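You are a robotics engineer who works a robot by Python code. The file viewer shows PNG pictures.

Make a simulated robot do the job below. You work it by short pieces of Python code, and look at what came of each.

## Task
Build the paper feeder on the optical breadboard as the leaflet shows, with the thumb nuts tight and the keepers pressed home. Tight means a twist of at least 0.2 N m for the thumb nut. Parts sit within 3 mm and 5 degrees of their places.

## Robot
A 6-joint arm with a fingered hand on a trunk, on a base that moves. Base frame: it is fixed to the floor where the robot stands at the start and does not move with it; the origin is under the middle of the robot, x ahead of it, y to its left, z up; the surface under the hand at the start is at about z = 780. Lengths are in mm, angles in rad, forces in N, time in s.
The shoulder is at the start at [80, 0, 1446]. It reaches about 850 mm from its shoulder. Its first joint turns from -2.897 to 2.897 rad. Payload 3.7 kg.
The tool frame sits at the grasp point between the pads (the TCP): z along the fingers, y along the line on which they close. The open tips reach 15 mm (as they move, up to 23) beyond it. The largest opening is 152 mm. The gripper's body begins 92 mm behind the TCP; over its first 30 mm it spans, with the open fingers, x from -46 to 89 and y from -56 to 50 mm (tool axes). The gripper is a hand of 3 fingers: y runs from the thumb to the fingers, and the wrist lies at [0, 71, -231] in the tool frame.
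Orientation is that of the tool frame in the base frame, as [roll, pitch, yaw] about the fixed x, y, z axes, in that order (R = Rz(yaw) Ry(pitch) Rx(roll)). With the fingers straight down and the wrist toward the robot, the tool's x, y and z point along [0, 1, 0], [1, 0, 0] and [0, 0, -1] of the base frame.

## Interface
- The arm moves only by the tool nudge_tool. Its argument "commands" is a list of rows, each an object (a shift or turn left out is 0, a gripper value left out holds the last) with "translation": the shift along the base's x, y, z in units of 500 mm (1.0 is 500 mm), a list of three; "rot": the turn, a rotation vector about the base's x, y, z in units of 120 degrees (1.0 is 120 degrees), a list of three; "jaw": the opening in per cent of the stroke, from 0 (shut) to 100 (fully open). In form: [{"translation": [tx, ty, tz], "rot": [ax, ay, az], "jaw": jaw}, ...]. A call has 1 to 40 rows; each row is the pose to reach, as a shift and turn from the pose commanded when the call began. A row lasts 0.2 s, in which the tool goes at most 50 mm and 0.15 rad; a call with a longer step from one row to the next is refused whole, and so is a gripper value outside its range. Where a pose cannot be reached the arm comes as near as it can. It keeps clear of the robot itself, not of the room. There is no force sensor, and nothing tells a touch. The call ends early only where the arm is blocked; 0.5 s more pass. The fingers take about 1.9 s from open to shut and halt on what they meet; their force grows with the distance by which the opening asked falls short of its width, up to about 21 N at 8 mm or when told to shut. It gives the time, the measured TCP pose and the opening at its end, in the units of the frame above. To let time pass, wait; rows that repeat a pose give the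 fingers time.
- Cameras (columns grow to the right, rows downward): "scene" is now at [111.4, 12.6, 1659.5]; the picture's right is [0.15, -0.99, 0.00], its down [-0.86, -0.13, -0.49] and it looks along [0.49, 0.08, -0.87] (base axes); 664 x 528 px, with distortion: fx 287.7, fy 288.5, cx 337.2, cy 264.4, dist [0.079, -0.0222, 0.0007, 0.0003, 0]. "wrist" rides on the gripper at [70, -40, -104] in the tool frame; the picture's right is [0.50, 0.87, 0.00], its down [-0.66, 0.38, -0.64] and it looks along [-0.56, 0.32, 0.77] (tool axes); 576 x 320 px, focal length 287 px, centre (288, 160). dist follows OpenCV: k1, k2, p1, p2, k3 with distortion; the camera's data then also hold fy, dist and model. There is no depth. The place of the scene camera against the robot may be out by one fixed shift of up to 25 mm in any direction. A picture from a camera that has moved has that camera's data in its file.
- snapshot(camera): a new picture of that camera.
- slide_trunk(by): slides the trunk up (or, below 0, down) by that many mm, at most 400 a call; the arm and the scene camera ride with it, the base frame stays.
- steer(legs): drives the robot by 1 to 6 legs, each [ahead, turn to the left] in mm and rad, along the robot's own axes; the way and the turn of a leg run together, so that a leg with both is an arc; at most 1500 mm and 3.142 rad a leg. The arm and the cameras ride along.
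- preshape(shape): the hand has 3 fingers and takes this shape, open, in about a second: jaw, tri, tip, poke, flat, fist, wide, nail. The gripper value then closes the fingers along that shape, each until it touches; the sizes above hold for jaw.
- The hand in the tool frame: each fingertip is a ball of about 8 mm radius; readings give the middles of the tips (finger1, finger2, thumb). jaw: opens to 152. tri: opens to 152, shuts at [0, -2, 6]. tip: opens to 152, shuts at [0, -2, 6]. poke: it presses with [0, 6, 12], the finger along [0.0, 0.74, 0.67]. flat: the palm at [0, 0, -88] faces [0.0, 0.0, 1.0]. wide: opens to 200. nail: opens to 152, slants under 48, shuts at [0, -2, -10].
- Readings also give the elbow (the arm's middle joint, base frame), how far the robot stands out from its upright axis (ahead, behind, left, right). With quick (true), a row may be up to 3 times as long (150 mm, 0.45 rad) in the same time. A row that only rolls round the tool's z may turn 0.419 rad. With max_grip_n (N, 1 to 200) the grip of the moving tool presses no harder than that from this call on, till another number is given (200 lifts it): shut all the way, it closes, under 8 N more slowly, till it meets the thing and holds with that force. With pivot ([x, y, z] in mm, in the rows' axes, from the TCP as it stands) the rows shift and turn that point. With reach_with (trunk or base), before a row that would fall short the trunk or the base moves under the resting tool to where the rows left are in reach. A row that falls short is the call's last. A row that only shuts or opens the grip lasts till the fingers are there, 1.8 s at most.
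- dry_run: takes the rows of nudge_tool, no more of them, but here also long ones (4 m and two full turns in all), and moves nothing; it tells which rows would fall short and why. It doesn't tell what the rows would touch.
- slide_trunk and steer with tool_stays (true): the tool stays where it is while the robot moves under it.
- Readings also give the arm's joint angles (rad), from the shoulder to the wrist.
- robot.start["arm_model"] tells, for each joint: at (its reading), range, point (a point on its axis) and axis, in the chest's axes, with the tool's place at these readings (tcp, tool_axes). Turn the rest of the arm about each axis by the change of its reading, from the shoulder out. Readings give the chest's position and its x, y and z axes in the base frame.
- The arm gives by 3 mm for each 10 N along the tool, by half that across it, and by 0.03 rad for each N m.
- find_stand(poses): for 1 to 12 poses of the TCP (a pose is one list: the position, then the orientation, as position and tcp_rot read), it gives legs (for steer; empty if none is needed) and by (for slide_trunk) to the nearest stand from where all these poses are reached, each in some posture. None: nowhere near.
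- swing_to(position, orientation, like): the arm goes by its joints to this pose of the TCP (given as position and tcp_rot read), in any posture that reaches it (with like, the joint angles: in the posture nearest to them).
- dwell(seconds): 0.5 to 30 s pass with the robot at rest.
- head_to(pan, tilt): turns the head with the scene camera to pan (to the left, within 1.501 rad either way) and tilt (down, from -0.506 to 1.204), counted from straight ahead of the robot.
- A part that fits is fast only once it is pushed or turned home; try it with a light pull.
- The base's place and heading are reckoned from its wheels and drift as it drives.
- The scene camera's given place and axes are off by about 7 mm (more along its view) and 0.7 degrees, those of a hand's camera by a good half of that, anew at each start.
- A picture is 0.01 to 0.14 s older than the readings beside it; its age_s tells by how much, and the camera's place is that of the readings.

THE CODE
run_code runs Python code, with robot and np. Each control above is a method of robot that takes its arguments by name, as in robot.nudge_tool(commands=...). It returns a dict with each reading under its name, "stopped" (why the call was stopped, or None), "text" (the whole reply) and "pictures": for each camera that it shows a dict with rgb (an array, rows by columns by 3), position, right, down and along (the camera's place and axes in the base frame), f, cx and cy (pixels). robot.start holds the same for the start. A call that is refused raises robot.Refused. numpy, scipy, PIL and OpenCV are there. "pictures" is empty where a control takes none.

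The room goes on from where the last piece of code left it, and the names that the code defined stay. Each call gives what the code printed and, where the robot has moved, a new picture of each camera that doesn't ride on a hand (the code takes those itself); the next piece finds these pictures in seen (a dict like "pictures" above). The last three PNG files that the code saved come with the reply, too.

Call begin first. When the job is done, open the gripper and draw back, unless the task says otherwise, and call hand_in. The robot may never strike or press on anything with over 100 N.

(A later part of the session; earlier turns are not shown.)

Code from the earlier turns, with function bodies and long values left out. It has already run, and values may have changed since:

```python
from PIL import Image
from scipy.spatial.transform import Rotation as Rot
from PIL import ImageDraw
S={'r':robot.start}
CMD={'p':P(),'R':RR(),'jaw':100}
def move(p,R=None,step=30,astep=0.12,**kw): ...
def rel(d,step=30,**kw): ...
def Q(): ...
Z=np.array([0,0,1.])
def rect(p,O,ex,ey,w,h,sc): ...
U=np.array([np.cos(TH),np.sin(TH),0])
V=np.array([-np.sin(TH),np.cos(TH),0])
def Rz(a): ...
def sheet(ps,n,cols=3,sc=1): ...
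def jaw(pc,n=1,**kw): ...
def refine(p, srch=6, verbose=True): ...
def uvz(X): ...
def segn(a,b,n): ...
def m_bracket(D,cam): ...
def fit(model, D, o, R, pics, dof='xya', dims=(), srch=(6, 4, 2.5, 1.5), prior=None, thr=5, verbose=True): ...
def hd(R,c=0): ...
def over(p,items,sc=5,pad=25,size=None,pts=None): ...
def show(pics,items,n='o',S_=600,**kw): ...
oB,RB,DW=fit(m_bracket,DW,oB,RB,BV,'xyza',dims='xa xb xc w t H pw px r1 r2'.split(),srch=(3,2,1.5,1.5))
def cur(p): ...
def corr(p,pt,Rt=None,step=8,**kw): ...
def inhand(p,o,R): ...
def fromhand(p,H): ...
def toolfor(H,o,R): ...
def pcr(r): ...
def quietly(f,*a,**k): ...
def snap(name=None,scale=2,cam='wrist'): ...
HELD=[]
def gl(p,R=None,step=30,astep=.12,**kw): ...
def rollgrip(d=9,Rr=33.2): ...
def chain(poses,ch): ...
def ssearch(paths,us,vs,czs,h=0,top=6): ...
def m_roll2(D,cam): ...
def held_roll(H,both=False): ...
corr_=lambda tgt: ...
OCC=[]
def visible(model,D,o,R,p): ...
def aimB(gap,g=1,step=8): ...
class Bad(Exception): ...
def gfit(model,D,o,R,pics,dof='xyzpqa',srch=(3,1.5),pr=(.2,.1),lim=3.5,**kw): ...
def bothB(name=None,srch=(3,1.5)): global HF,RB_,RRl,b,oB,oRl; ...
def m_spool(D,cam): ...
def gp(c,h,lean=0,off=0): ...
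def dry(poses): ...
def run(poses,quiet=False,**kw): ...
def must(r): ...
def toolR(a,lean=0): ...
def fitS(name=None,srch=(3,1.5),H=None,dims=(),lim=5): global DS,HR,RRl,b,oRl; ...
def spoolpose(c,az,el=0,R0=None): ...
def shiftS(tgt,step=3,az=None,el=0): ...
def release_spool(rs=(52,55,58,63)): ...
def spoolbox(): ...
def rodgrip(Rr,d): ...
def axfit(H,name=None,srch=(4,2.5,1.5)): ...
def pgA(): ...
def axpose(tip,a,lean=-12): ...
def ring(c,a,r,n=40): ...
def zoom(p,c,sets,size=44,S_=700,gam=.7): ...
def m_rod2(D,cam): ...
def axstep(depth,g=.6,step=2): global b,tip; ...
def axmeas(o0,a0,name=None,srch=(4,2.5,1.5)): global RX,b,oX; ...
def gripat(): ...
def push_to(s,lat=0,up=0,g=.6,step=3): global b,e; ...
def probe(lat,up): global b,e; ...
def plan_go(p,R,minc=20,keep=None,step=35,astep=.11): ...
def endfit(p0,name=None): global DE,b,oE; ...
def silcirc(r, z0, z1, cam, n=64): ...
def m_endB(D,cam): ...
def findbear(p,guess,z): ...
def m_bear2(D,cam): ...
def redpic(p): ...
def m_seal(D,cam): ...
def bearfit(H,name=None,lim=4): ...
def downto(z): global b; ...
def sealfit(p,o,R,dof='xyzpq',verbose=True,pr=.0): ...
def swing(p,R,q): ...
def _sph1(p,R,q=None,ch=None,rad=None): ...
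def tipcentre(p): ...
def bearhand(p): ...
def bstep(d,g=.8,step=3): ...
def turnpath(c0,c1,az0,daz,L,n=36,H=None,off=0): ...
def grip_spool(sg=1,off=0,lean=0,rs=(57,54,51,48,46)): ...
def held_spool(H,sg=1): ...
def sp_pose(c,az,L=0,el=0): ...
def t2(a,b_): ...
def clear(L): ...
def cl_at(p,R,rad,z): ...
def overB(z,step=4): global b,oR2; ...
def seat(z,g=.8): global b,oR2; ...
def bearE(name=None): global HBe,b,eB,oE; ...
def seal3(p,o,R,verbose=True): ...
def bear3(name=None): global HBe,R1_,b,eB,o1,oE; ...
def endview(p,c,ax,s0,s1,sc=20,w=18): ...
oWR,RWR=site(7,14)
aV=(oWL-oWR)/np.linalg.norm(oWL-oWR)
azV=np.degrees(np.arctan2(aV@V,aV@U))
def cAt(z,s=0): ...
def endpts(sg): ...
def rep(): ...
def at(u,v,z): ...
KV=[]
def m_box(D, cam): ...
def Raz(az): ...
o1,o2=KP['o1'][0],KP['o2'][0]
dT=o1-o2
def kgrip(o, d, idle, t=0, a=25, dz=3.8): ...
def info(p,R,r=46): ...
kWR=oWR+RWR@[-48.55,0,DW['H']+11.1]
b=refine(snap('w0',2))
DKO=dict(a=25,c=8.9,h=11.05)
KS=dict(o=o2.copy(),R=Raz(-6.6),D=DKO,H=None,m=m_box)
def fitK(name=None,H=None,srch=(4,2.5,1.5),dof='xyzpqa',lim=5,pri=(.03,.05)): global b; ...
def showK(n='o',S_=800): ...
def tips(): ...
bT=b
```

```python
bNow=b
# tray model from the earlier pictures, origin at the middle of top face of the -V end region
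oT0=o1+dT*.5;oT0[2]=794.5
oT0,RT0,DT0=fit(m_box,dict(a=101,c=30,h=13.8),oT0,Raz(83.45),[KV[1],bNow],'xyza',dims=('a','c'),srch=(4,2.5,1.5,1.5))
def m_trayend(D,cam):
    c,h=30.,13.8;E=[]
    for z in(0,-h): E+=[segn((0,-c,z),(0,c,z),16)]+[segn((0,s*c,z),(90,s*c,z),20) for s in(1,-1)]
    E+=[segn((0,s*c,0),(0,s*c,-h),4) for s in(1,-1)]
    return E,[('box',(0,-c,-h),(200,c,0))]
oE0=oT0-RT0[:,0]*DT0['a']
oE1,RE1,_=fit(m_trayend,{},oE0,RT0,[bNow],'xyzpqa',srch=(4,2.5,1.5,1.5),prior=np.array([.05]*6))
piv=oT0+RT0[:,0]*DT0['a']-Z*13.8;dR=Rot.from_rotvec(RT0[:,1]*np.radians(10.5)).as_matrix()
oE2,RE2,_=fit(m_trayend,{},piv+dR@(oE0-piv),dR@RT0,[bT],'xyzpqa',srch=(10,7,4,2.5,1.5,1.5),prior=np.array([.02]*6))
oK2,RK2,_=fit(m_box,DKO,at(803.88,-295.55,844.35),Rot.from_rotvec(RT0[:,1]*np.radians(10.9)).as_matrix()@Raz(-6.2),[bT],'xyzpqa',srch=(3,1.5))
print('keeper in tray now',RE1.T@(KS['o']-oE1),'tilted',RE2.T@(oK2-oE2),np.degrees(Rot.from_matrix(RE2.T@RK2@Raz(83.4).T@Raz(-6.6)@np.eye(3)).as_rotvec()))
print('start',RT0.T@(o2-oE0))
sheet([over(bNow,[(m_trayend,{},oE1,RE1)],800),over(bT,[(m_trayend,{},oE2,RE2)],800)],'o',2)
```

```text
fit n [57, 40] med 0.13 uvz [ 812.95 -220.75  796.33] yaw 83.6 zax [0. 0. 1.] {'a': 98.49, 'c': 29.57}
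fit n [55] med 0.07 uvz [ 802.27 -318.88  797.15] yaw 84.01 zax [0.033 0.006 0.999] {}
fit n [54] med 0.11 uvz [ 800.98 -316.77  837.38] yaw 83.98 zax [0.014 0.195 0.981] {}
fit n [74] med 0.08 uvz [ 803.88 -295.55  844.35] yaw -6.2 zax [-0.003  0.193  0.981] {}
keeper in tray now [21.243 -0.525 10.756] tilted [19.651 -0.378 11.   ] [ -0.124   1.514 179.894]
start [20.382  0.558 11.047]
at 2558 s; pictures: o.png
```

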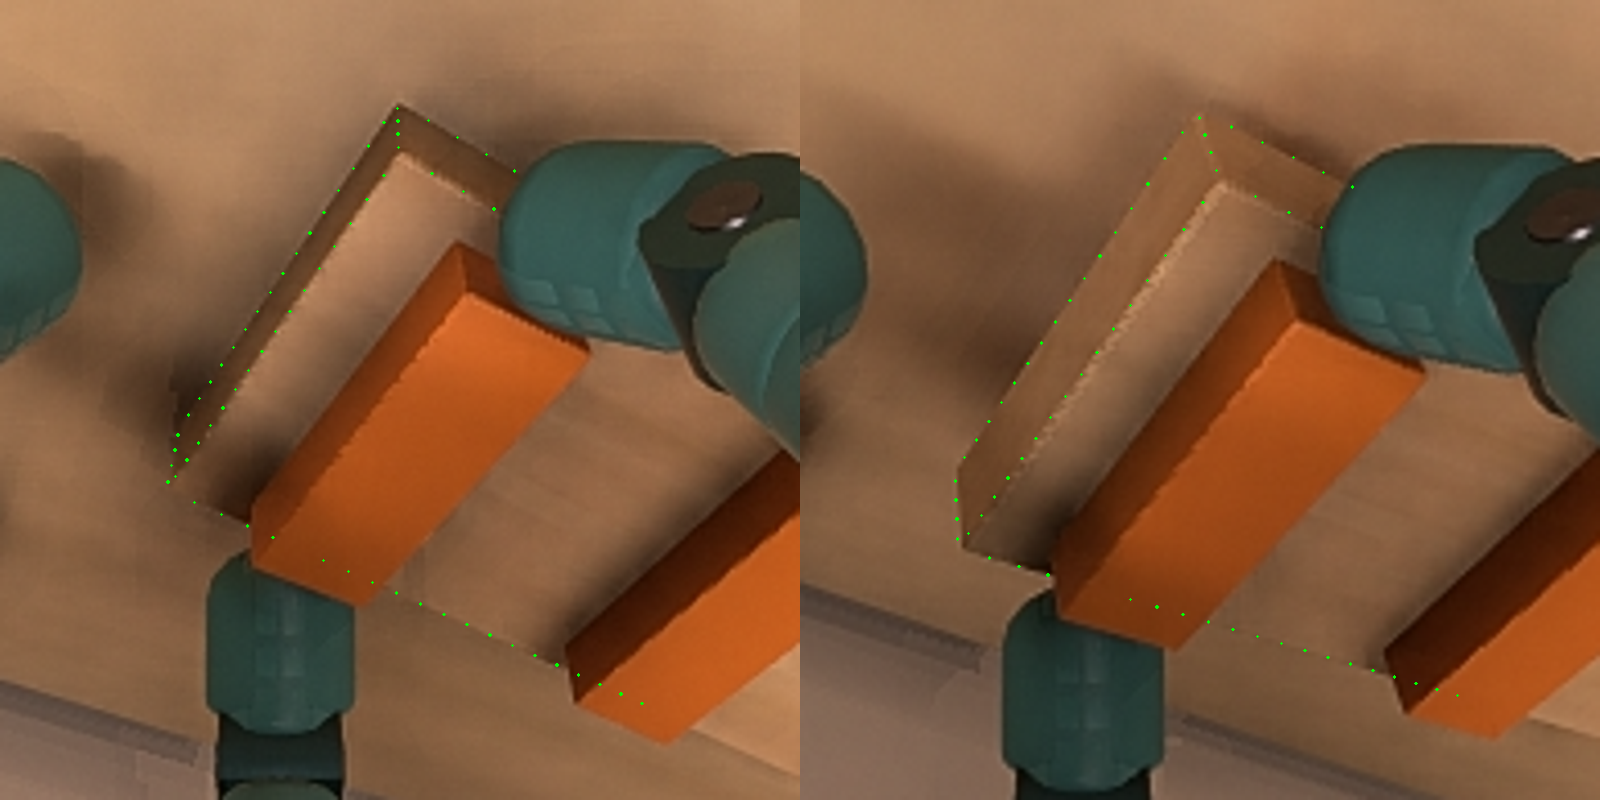

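```python
rel(-Z*.8,2,quiet=True)
for r_ in(38,41,45): jaw(pcr(r_),2)
fitK(srch=(6,4,2.5,1.5))
def trayfit():
    global oE1,RE1
    oE1,RE1,_=quietly(fit,m_trayend,{},oE1,RE1,[b],'xyzpqa',srch=(5,3,1.5),prior=np.array([.05]*6))
    print('   tray end',uvz(oE1).round(1),'yaw %.2f tiltU %.2f tiltV %.2f'%(hd(RE1),np.degrees(RE1[:,2]@U),np.degrees(RE1[:,2]@V)),'keeper in tray',(RE1.T@(KS['o']-oE1)).round(1))
oE1,RE1=oE0.copy(),RT0.copy();trayfit()
def approachK(dz,d=None,idle=270,t=3,n=3,up=0):
    for k in range(n):
        d_=-KS['R'][:,1] if d is None else d;d_=d_*[1,1,0]/np.linalg.norm(d_[:2])
        pK,RK_=kgrip(KS['o'],d_,idle,t,KS['D']['a'],dz);e=pK+Z*up-cur(b)[0]
        if np.abs(e[:2]).max()<.7 and abs(e[2])<.35: break
        corr(b,pK+Z*up,RK_,4,quiet=True);fitK(dof='xyza')
KS['R']=Raz(hd(KS['R']));approachK(1.9);trayfit();snap('w0',2)
```

```text
keeper [ 805.08 -297.72  806.65] yaw -6.54 tiltU 0.25 tiltV -0.16 inhand [ 0.1 19.1  3.1] lag [ 1.3 -1.2 -1.3]
   tray end [ 802.  -318.6  796.8] yaw 84.12 tiltU 1.72 tiltV -0.09 keeper in tray [21.  -0.6  9.9]
keeper [ 803.71 -296.62  808.02] yaw -6.55 tiltU 0.00 tiltV 0.00 inhand [-0.3 19.1  4.2] lag [-0.2 -0.2  0.1]
   tray end [ 800.8 -317.5  797.9] yaw 84.09 tiltU 1.66 tiltV -0.05 keeper in tray [21.  -0.5 10.2]
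at 2564 s; pictures: scene, w0.png
```

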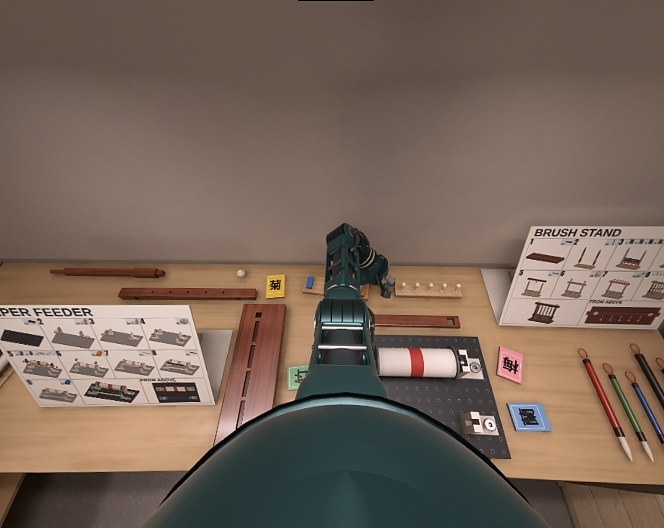

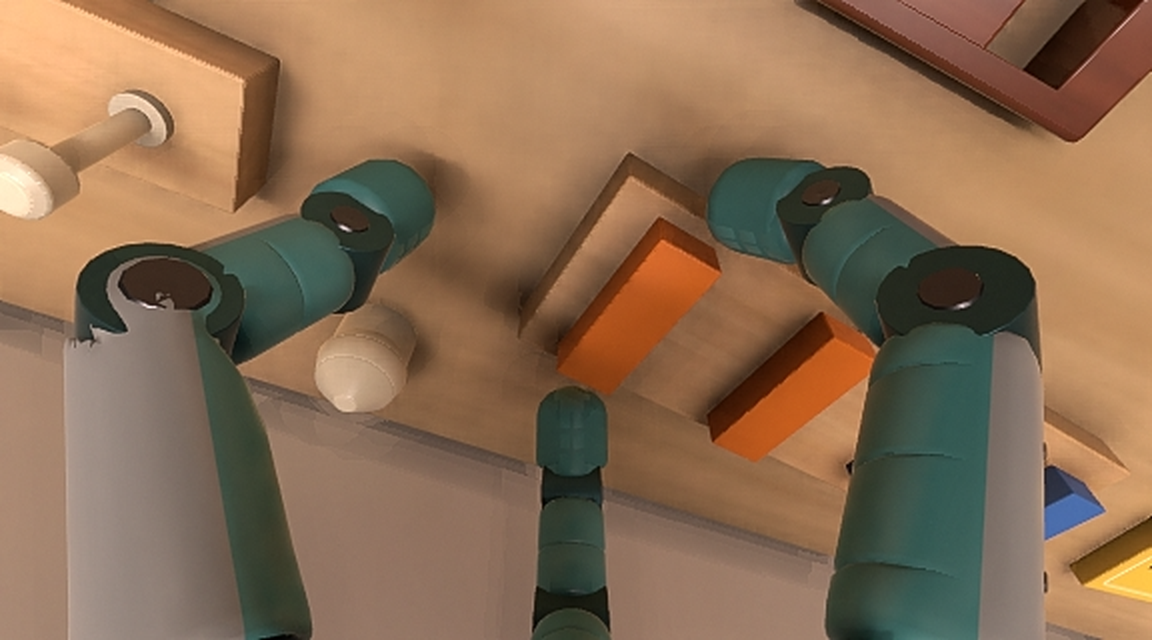

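```python
for r_ in(41,38.6,36.5): jaw(pcr(r_),2)
print(np.round(S['r']['fingertips'],1).tolist());fitK();trayfit()
rel(Z*4,2,quiet=True);fitK('w0',H=KS['H'],srch=(6,4,2.5,1.5),lim=8);trayfit()
show([b],[(m_box,DKO,KS['o'],KS['R']),(m_trayend,{},oE1,RE1)],'o',900)
```

```text
[[31.5, 18.8, 5.5], [-33.1, 18.8, 5.8], [-0.3, -36.7, 5.9]]
keeper [ 803.5  -297.48  808.33] yaw -6.35 tiltU 0.23 tiltV 0.02 inhand [-0.1 18.2  4.1] lag [-0.1 -0.2  0.2]
   tray end [ 799.5 -317.4  797.8] yaw 83.52 tiltU 1.14 tiltV 0.22 keeper in tray [20.1 -1.5 10.7]
keeper [ 802.48 -297.8   810.29] yaw -6.79 tiltU 0.55 tiltV -0.95 inhand [ 0.1 18.1  4.5] lag [-0.8 -0.4 -1.4]
   tray end [ 799.6 -317.6  796.6] yaw 83.51 tiltU 1.38 tiltV 0.06 keeper in tray [19.9 -0.3 13.7]
at 2567 s; pictures: scene, w0.png, o.png
```

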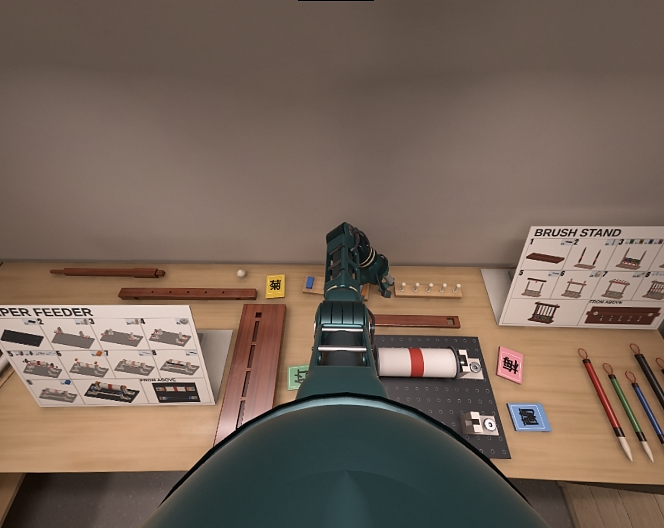

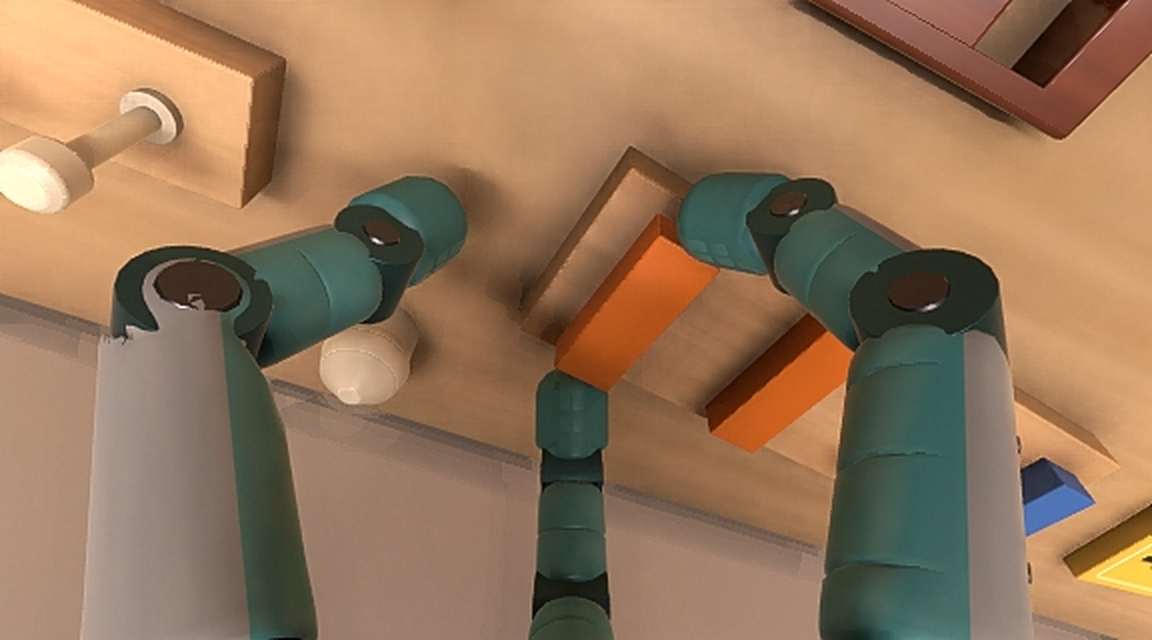

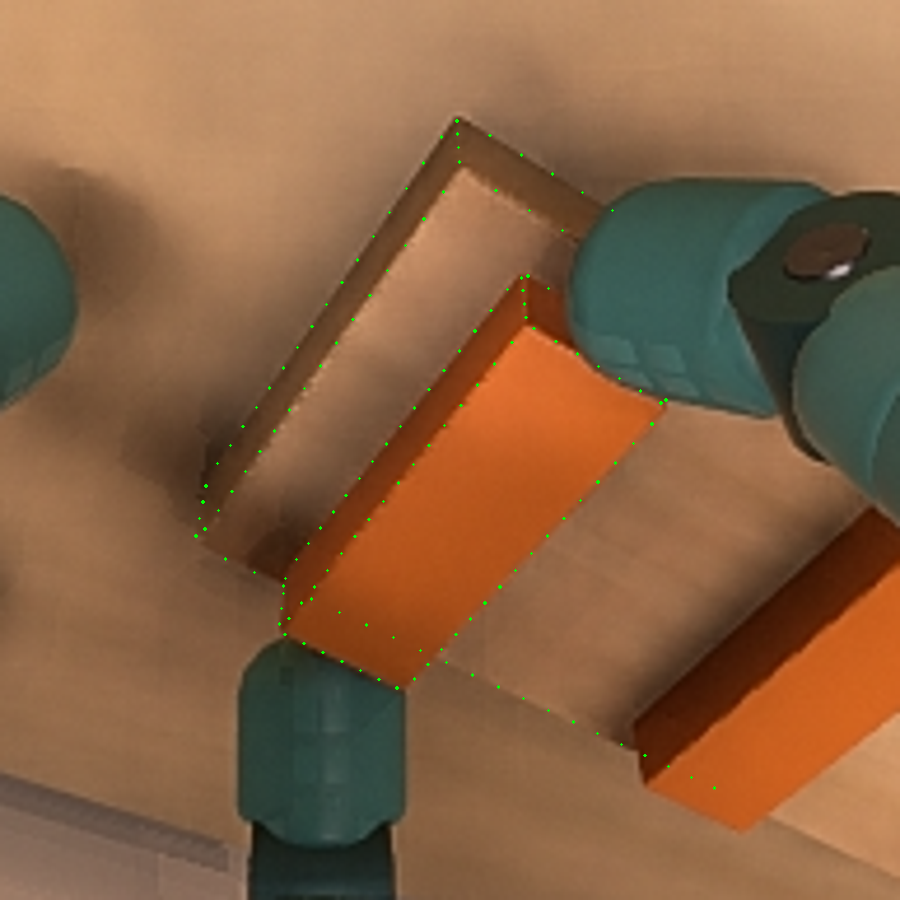

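```python
for dz in(3,3,4,8):
    rel(Z*dz,2,quiet=True);fitK(H=KS['H'],srch=(5,3,1.5),lim=6);trayfit()
    if RE1[:,2]@V>.015: break
snap('w0',2);show([b],[(m_box,DKO,KS['o'],KS['R'])],'o',900)
```

```text
keeper [ 803.48 -298.33  813.68] yaw -6.68 tiltU -0.43 tiltV -0.26 inhand [-0.  18.1  4.5] lag [-0.  -0.9 -1. ]
   tray end [ 800.2 -318.1  796.6] yaw 83.42 tiltU 1.72 tiltV -0.16 keeper in tray [20.  -0.5 17.1]
keeper [ 803.03 -299.07  818.  ] yaw -5.75 tiltU 0.93 tiltV 1.13 inhand [ 0.3 17.5  3.2] lag [-0.1 -1.2 -1. ]
   tray end [ 800.2 -318.4  796. ] yaw 83.42 tiltU 1.58 tiltV -0.11 keeper in tray [19.5  0.  22.1]
keeper [ 802.99 -298.35  822.56] yaw -5.86 tiltU 0.93 tiltV 0.58 inhand [-0.1 17.8  3.9] lag [-0.6 -0.7  0.3]
   tray end [ 799.9 -317.9  798.1] yaw 83.51 tiltU 1.59 tiltV -0.13 keeper in tray [19.7 -0.2 24.5]
keeper [ 803.47 -298.1   830.06] yaw -6.32 tiltU 0.59 tiltV -0.17 inhand [ 0.2 17.7  3.6] lag [ 0.3 -0.4 -0.5]
   tray end [ 799.9 -317.4  796.8] yaw 83.42 tiltU 1.08 tiltV 0.30 keeper in tray [19.3 -0.7 33.4]
at 2571 s; pictures: scene, w0.png, o.png
```

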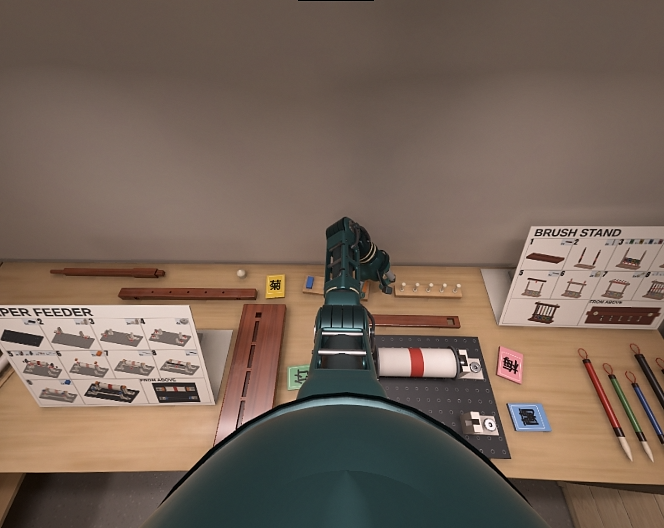

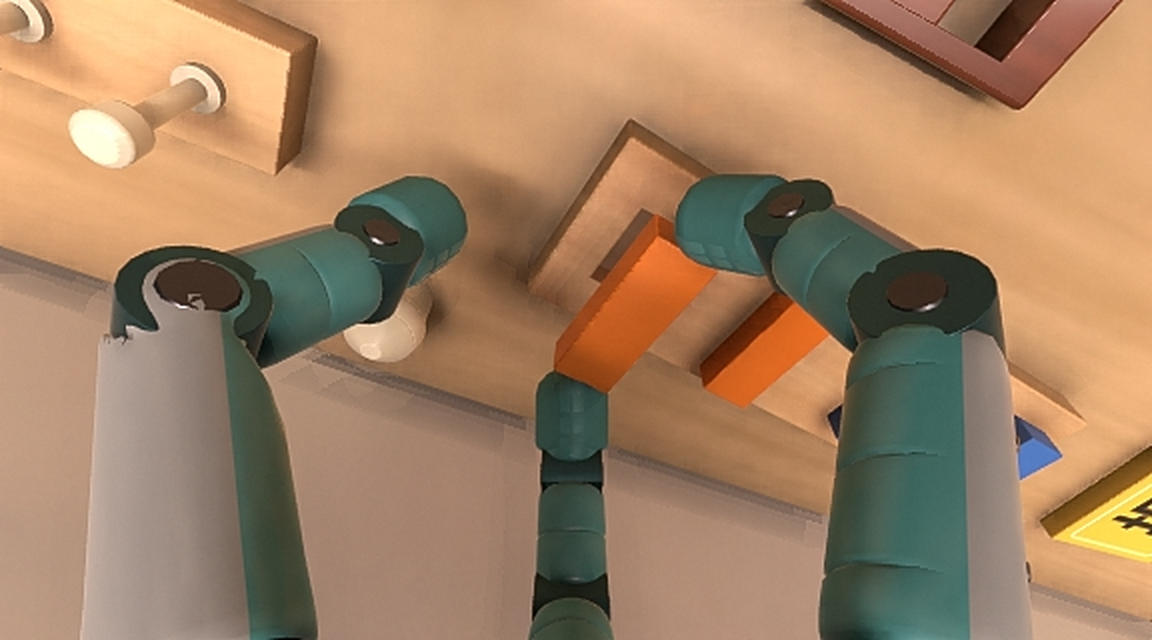

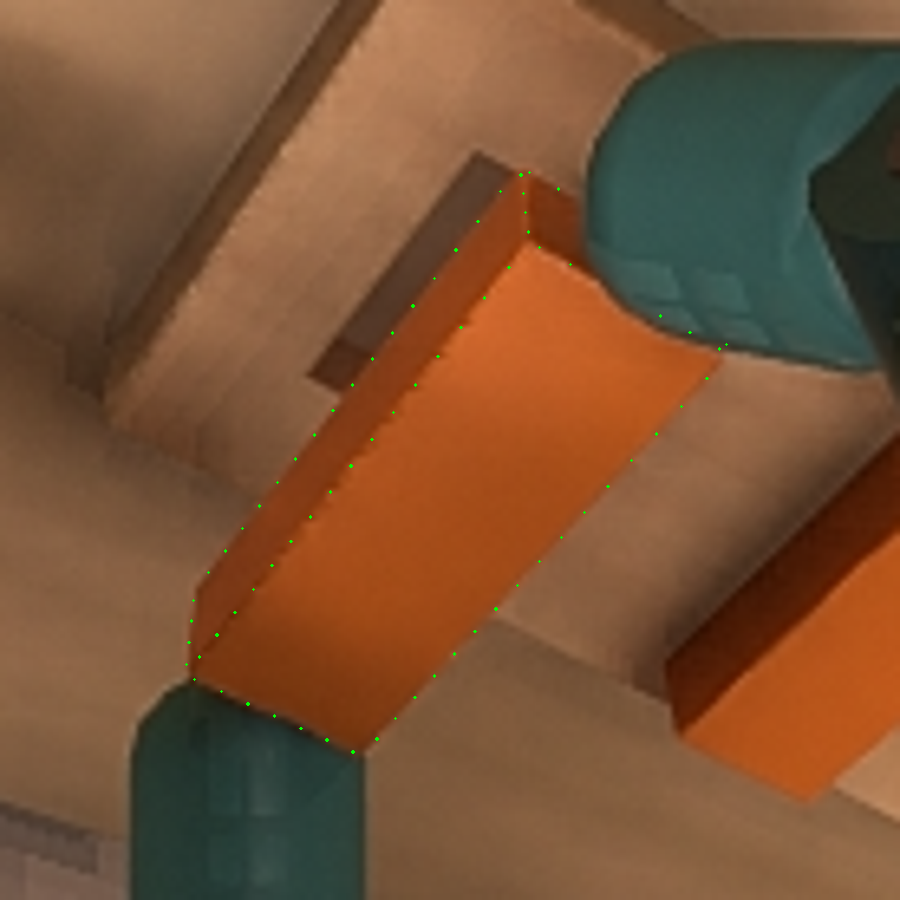

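```python
rel(Z*14+V*8,4,quiet=True);fitK('w0',H=KS['H'],srch=(5,3,1.5),lim=6)
oE1,RE1,_=fit(m_trayend,{},oE1,Raz(83.45),[b],'xyza',srch=(5,3,1.5))
im=rect(b,oE1-RE1[:,0]*5-RE1[:,1]*35,RE1[:,0],RE1[:,1],90,70,14);im=Image.fromarray(im);d=ImageDraw.Draw(im)
for x in range(0,85,5): d.line([(x+5)*14,0,(x+5)*14,25],fill=(0,255,0));d.text(((x+5)*14+2,26),str(x),fill=(255,255,0));d.line([(x+5)*14,485,(x+5)*14,495],fill=(0,255,0))
for y in range(-30,31,5): d.line([0,(y+35)*14,25,(y+35)*14],fill=(0,255,0));d.text((28,(y+35)*14),str(y),fill=(255,255,0));d.line([345,(y+35)*14,355,(y+35)*14],fill=(0,255,0))
im.save('o.png')
```

```text
keeper [ 803.75 -290.44  842.89] yaw -6.52 tiltU 0.58 tiltV -0.47 inhand [ 0.2 17.8  3.9] lag [ 0.5 -0.8 -1.4]
fit n [66] med 0.16 uvz [ 800.83 -317.73  794.71] yaw 83.4 zax [0. 0. 1.] {}
at 2572 s; pictures: scene, w0.png, o.png
```

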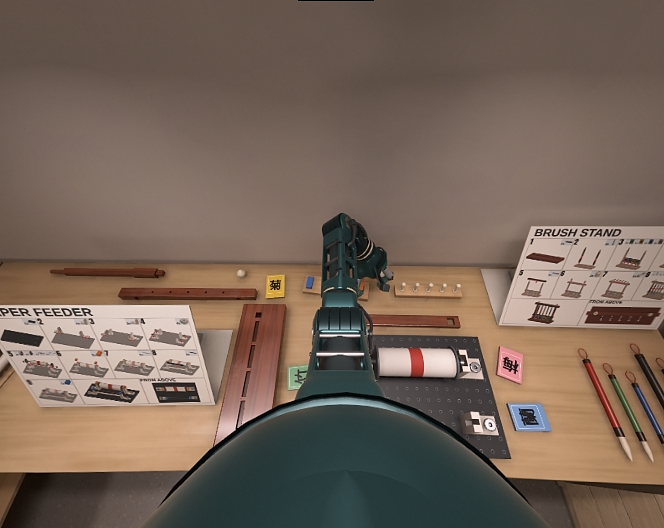

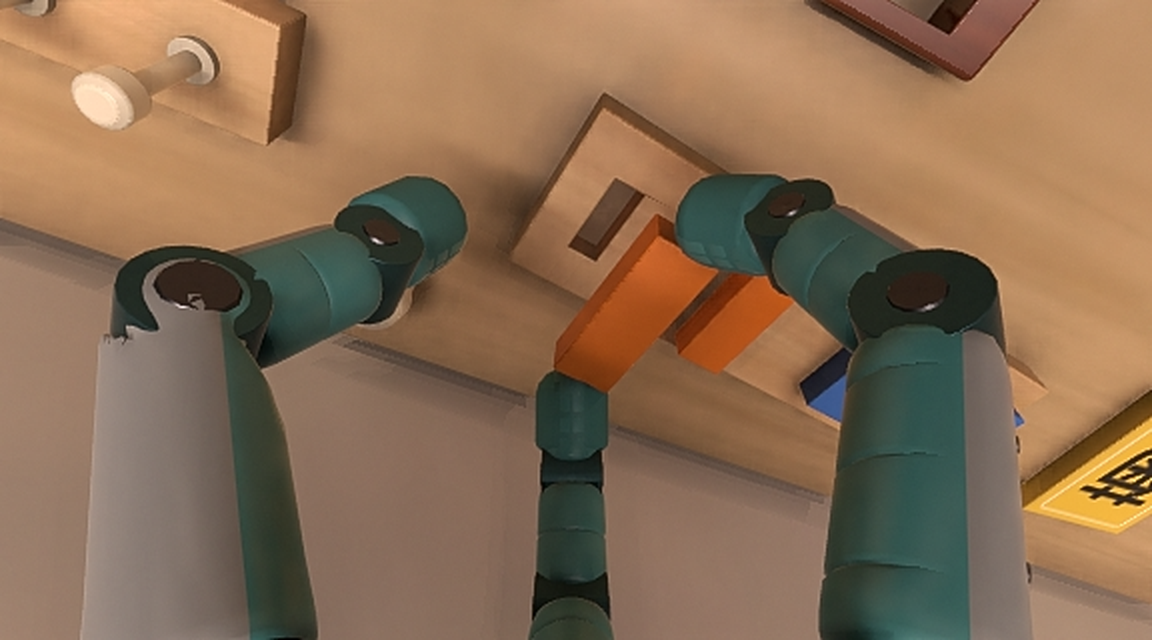

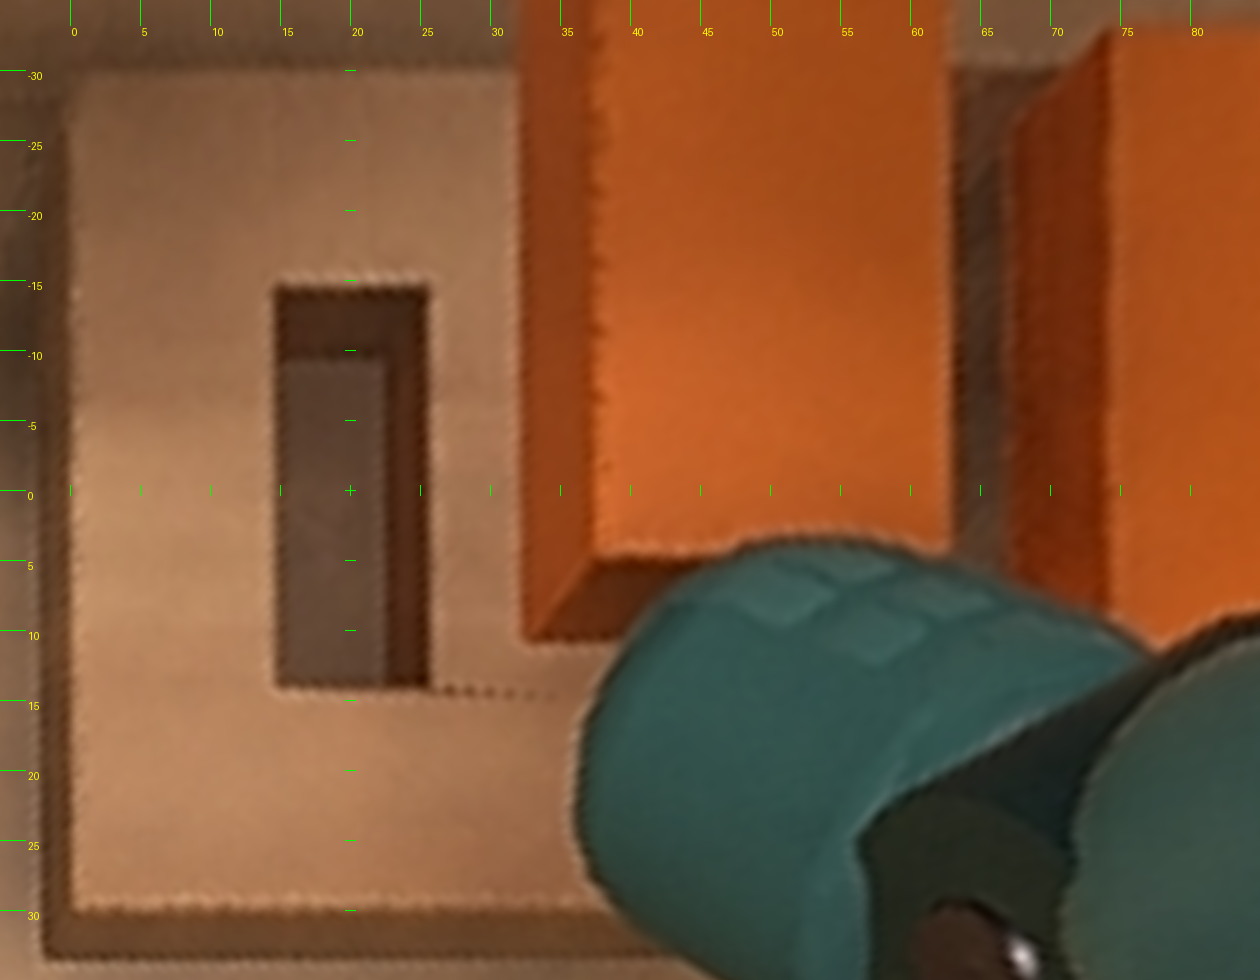

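```python
HK=KS['H']
def heldK(H): a=KS['D']['a'];HELD[:]=[(H[0]+H[1]@[x,0,-5.5],10.5) for x in(-a+8,0,a-8)]+[(H[0]+H[1]@[x,0,-15.5],6) for x in((-8,0,8) if a>20 else(0,))]
heldK(HK)
rel(Z*100,12,quiet=True);fitK(H=HK)
RKf=Raz(azV-90)
pT,RT_=toolfor(KS['H'],kWR+Z*45,RKf)
gl(pT,RT_,15,.06,minc=8);fitK('w0',H=KS['H']);refine(snap());print(Q().round(2))
```

```text
keeper [ 802.9  -291.35  943.08] yaw -6.25 tiltU -0.12 tiltV -0.69 inhand [-0.  17.8  4.2] lag [-0.5 -1.6 -0.9]
t2579 uvz [ 573.9 -546.9  942.2] h 90.6 w 58.4 m 0.45 cz 1387  
keeper [ 573.96 -530.03  936.91] yaw 0.40 tiltU 1.12 tiltV -0.11 inhand [-0.1 17.5  3.6] lag [-1.3 -1.4 -1.2]
rings 36 corr [ 0.28 -0.45 -0.68] [ 1.7  0.2 -1.3]
[ 0.77  0.16  0.    1.98 -0.51 -1.56 -2.5 ]
at 2579 s; pictures: scene, w0.png
```

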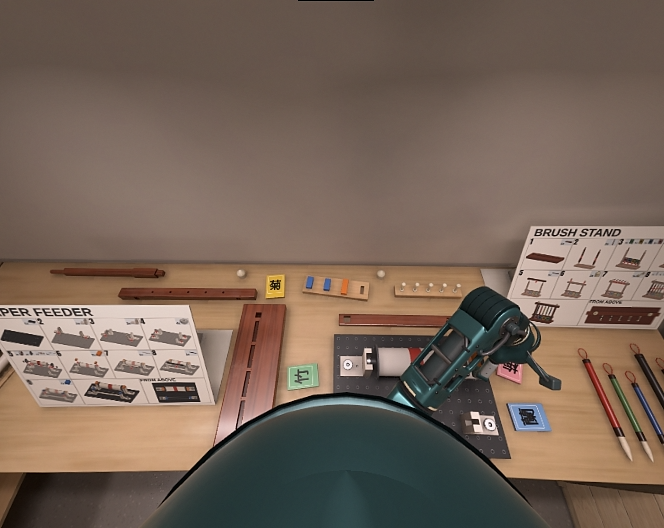

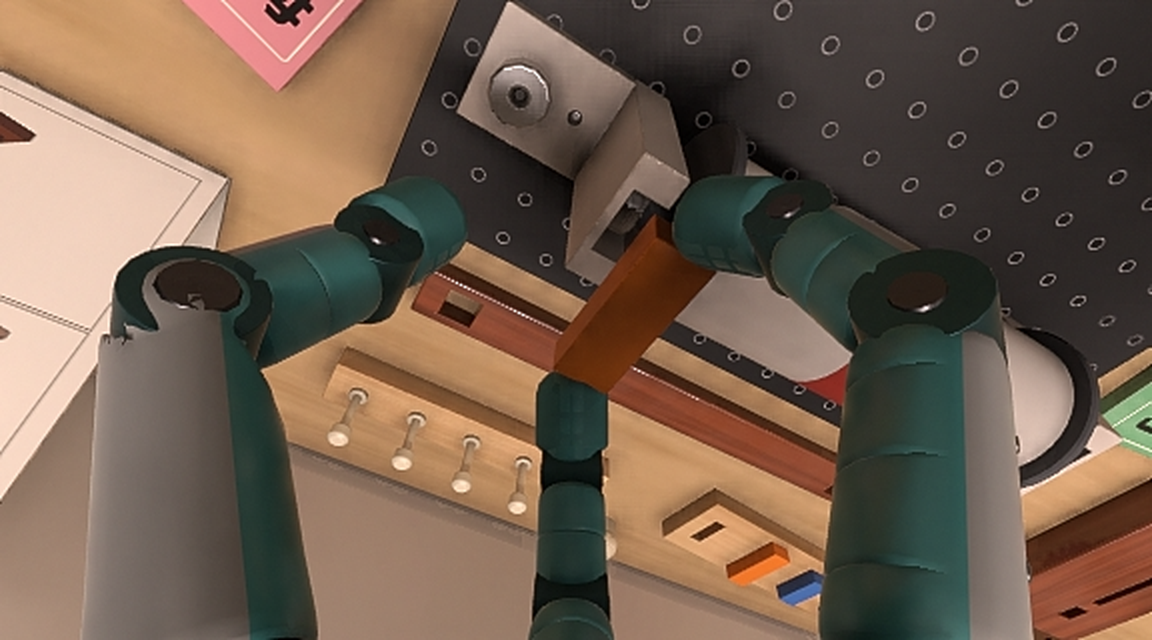

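```python
from scipy import ndimage as ndi
_vis1=visible
def visible(model,D,o,R,p):
    ok,uv,t=_vis1(model,D,o,R,p)
    if 'mask' in p:
        ij=np.clip(np.round(np.nan_to_num(uv)).astype(int),0,[575,319]);ok=ok&~p['mask'][ij[:,1],ij[:,0]]
    return ok,uv,t
def teal(p,dil=3,keepc=True):
    a=p['rgb'].astype(float);m=(a[...,1]>a[...,0]*1.18+2)&(a[...,2]>a[...,0]*1.1)&(a[...,2]<a[...,1]*1.25)
    m=ndi.binary_opening(m,iterations=1)
    if keepc: m[170:,250:325]=False
    return ndi.binary_dilation(m,iterations=dil)
def fitK(name=None,H=None,srch=(3,1.5,1.5),dof='xyzpqa',lim=5,pri=(.02,.03)):
    global b
    b=refine(snap(name),verbose=False);b['mask']=teal(b)
    o,R=(KS['o'],KS['R']) if H is None else fromhand(b,H)
    o_,R_,_=quietly(fit,KS['m'],KS['D'],o,R,[b],dof,srch=srch,prior=np.array([pri[0]]*3+[pri[1]]*3),thr=3)
    if np.linalg.norm(o_-o)>lim: raise Bad('keeper fit jumped %s'%(o_-o))
    KS['o'],KS['R']=o_,R_;KS['H']=inhand(b,o_,R_);z=R_[:,2]
    print('keeper',uvz(o_).round(2),'yaw %.2f tiltU %.2f tiltV %.2f'%(hd(R_),np.degrees(z@U),np.degrees(z@V)),'inhand',KS['H'][0].round(2),'lag',(uvz(cur(b)[0])-uvz(CMD['p'])).round(1))
for k in range(3): fitK(H=KS['H'])
def toK(o,R=None,step=4):
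    dR=np.eye(3) if R is None else R@KS['R'].T
    return move(o+dR@(CMD['p']-KS['o']),dR@CMD['R'],step,quiet=True)
toK(kWR+Z*15+aV*1.2,RKf,6);fitK(H=KS['H'])
OCC[:]=[(KS['o'],KS['R'],m_box(DKO,None)[1])]
oB_,RB_,_=fit(m_bracket,DW,oWR,RWR,[b],'xya',srch=(2.5,1.5,1.5));OCC.clear();print(uvz(oWR),hd(RWR))
show([b],[(m_box,DKO,KS['o'],KS['R']),(m_bracket,DW,oB_,RB_)],'o',1200)
```

```text
keeper [ 573.95 -530.01  936.89] yaw 0.37 tiltU 1.11 tiltV 0.05 inhand [-0.05 17.56  3.63] lag [-1.3 -1.4 -1.2]
keeper [ 573.97 -530.01  936.88] yaw 0.37 tiltU 1.10 tiltV 0.02 inhand [-0.07 17.57  3.64] lag [-1.3 -1.4 -1.2]
keeper [ 573.98 -530.    936.87] yaw 0.35 tiltU 1.10 tiltV 0.07 inhand [-0.08 17.58  3.66] lag [-1.3 -1.4 -1.2]
keeper [ 574.3  -526.24  907.95] yaw 0.43 tiltU 0.17 tiltV -0.11 inhand [ 0.5  17.31  3.1 ] lag [-1.4 -0.2 -1.2]
fit n [172] med 0.18 uvz [ 575.51 -577.43  798.6 ] yaw -90.21 zax [0. 0. 1.] {}
[ 575.555 -576.983  798.604] -89.44294899371462
at 2581 s; pictures: scene, o.png
```

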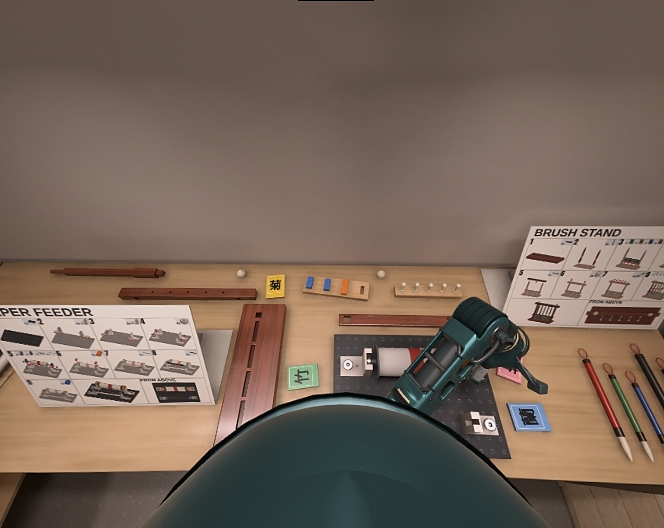

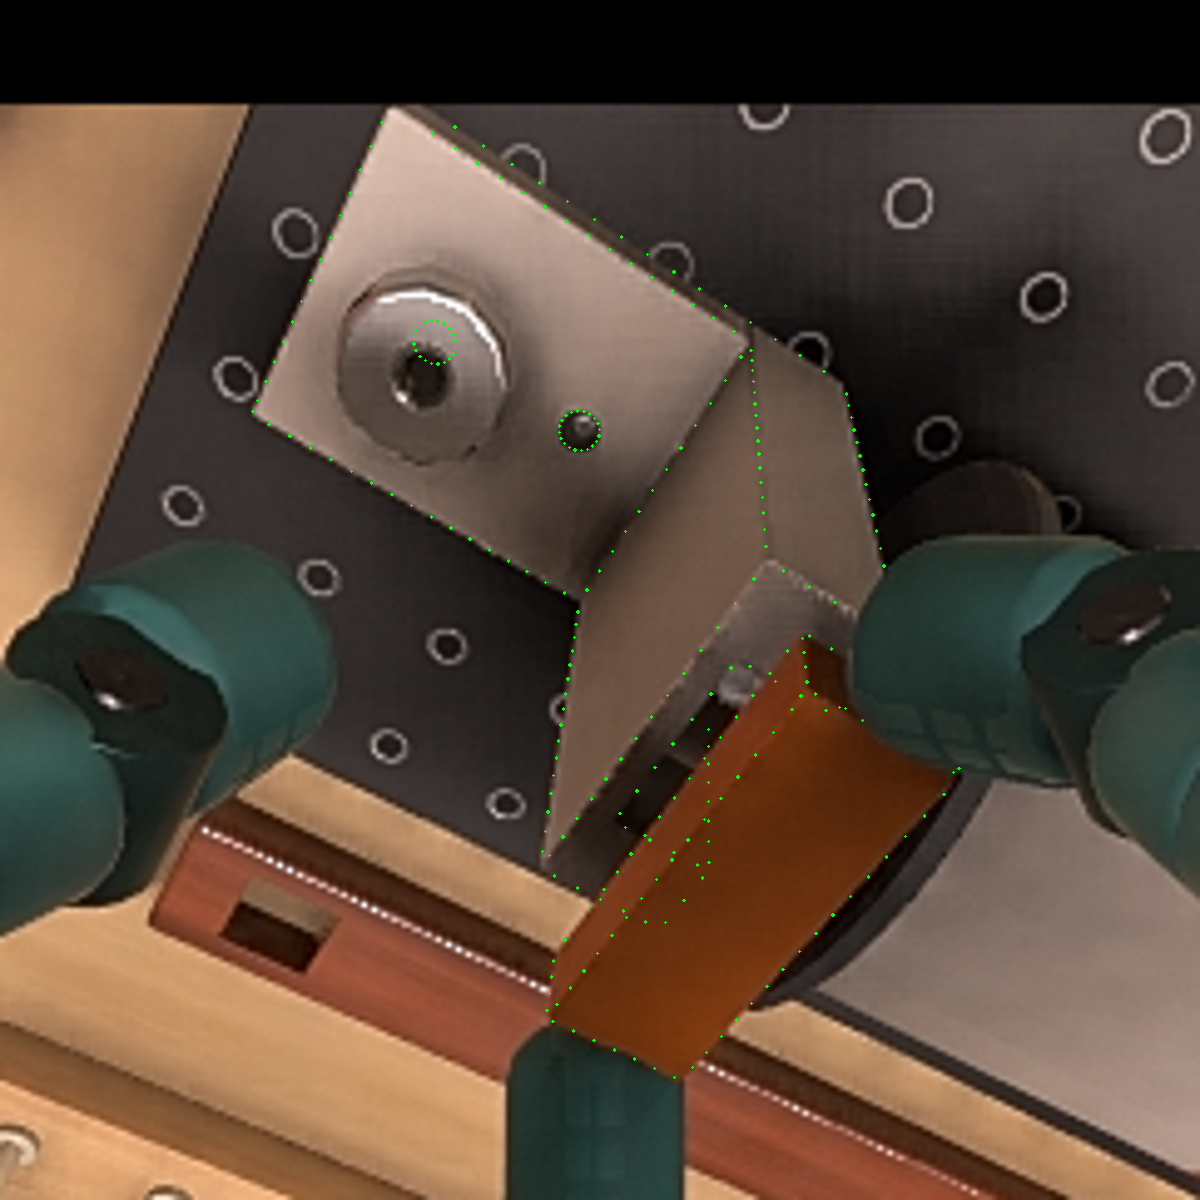

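```python
BRK=dict(o=oB_,R=RB_,D=DW)
def m_brk2(D,cam):
    E,oc=m_bracket(D,cam);return E[:-2],oc
def relK(name=None,x0=0.,ax=0):
    # keeper pose against the bracket, both from one picture
    fitK(name,H=KS['H'])
    a,Rt=cur(b)
    if x0 is not None:
        v=KS['o']-b['position'];e=KS['H'][1][:,0]*np.sign(KS['H'][1][:,0]@[1,.01,0]);e=np.array([1.,0,0]) if ax==0 else ax
        KS['o']=KS['o']+v*(x0-KS['H'][0]@e)/((Rt.T@v)@e);KS['H']=inhand(b,KS['o'],KS['R'])
    OCC[:]=[(KS['o'],KS['R'],m_box(KS['D'],None)[1])]
    o,R,_=quietly(fit,m_brk2,BRK['D'],BRK['o'],BRK['R'],[b],'xya',srch=(2,1.5),thr=4);OCC.clear()
    if np.linalg.norm(o-BRK['o'])>2: raise Bad('bracket fit jumped')
    BRK['on'],BRK['Rn']=o,R;seat=o+R@[-48.55,0,BRK['D']['H']+11.05];BRK['seat']=seat
    ey=R[:,1]*np.sign(R[:,1]@U);BRK['ey']=ey;d=KS['o']-seat
    BRK['e']=np.array([d@ey,d@R[:,0],d[2]]);dy=np.degrees(np.arcsin(np.cross(ey,KS['R'][:,0]*np.sign(KS['R'][:,0]@ey))[2]))
    print('     vs seat: along %.2f out %.2f up %.2f dyaw %.2f | z in hand %.2f'%(*BRK['e'],dy,KS['H'][0][2]))
def stepK(al=0,out=-1.2,up=None,gain=1,step=2):
    e=BRK['e'];d=BRK['ey']*(al-e[0])*gain+BRK['Rn'][:,0]*(out-e[1])*gain+Z*(0 if up is None else up-e[2]);rel(d,step,quiet=True)
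relK()
dR=Rz(np.radians(hd(BRK['Rn'])+90-hd(KS['R'])));move(KS['o']+dR@(CMD['p']-KS['o']),dR@CMD['R'],quiet=True);relK()
stepK(up=11.5);relK()
for k in range(3):
    if abs(BRK['e'][0])<.2: break
    stepK(gain=.8);relK()
```

```text
keeper [ 574.29 -526.23  907.95] yaw 0.44 tiltU 0.17 tiltV -0.05 inhand [ 0.5  17.32  3.1 ] lag [-1.4 -0.2 -1.2]
     vs seat: along -0.88 out -3.04 up 14.85 dyaw 0.61 | z in hand 3.85
keeper [ 574.3  -526.43  907.76] yaw 0.08 tiltU 0.11 tiltV -0.13 inhand [ 0.49 17.32  3.12] lag [-1.4 -0.4 -1.4]
     vs seat: along -0.88 out -2.84 up 14.69 dyaw 0.28 | z in hand 3.85
keeper [ 575.46 -527.78  904.69] yaw -0.21 tiltU 0.24 tiltV 0.11 inhand [ 0.67 17.2   3.03] lag [-0.9  0.  -1.3]
     vs seat: along 0.39 out -1.56 up 11.33 dyaw 0.04 | z in hand 4.04
keeper [ 575.25 -528.71  904.71] yaw -0.34 tiltU 0.58 tiltV 0.19 inhand [ 0.75 17.27  2.81] lag [-0.8 -0.7 -1.5]
     vs seat: along 0.29 out -0.67 up 11.24 dyaw -0.11 | z in hand 3.93
keeper [ 575.57 -528.61  904.57] yaw -0.22 tiltU 1.12 tiltV 0.01 inhand [ 0.47 17.33  3.05] lag [-0.5 -1.1 -1.4]
     vs seat: along 0.35 out -0.58 up 11.53 dyaw -0.00 | z in hand 3.75
keeper [ 574.67 -527.91  904.39] yaw 0.05 tiltU 0.96 tiltV -0.03 inhand [ 0.45 17.27  3.12] lag [-1.1 -0.8 -1.5]
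     vs seat: along -0.55 out -1.29 up 11.38 dyaw 0.31 | z in hand 3.79
at 2583 s; pictures: scene
```

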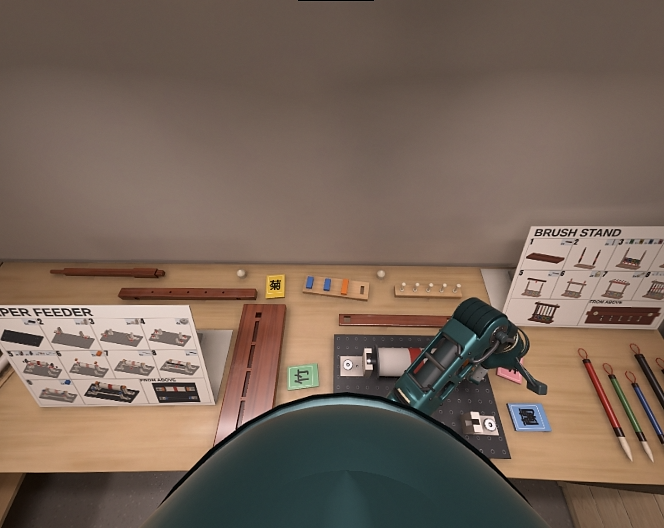

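```python
for up in(9.5,7.8,6):
    stepK(up=up,gain=.6);relK()
    if BRK['e'][2]>up+1: break
snap('w0',2);show([b],[],'o',900,pts=[KS['o']+KS['R'][:,0]*s for s in(-30,30)]) if 0 else sheet([zoom(b,BRK['seat']-Z*8,[],130,1000,.7)],'o',1)
```

```text
keeper [ 575.72 -527.81  901.84] yaw 0.05 tiltU 0.30 tiltV -0.70 inhand [ 0.41 17.33  3.59] lag [-0.5 -0.7 -1.7]
     vs seat: along 0.45 out -1.34 up 8.88 dyaw 0.28 | z in hand 4.21
keeper [ 575.31 -527.94  900.84] yaw -0.19 tiltU -0.08 tiltV -0.48 inhand [ 0.8  17.16  3.25] lag [-0.2 -0.6 -2. ]
     vs seat: along 0.40 out -1.48 up 7.28 dyaw 0.10 | z in hand 4.46
keeper [ 574.41 -527.94  900.44] yaw 0.31 tiltU -0.26 tiltV 0.14 inhand [ 0.54 17.14  2.67] lag [-1.1 -0.4 -1.7]
     vs seat: along -0.68 out -1.31 up 7.29 dyaw 0.59 | z in hand 3.48
at 2585 s; pictures: scene, w0.png, o.png
```

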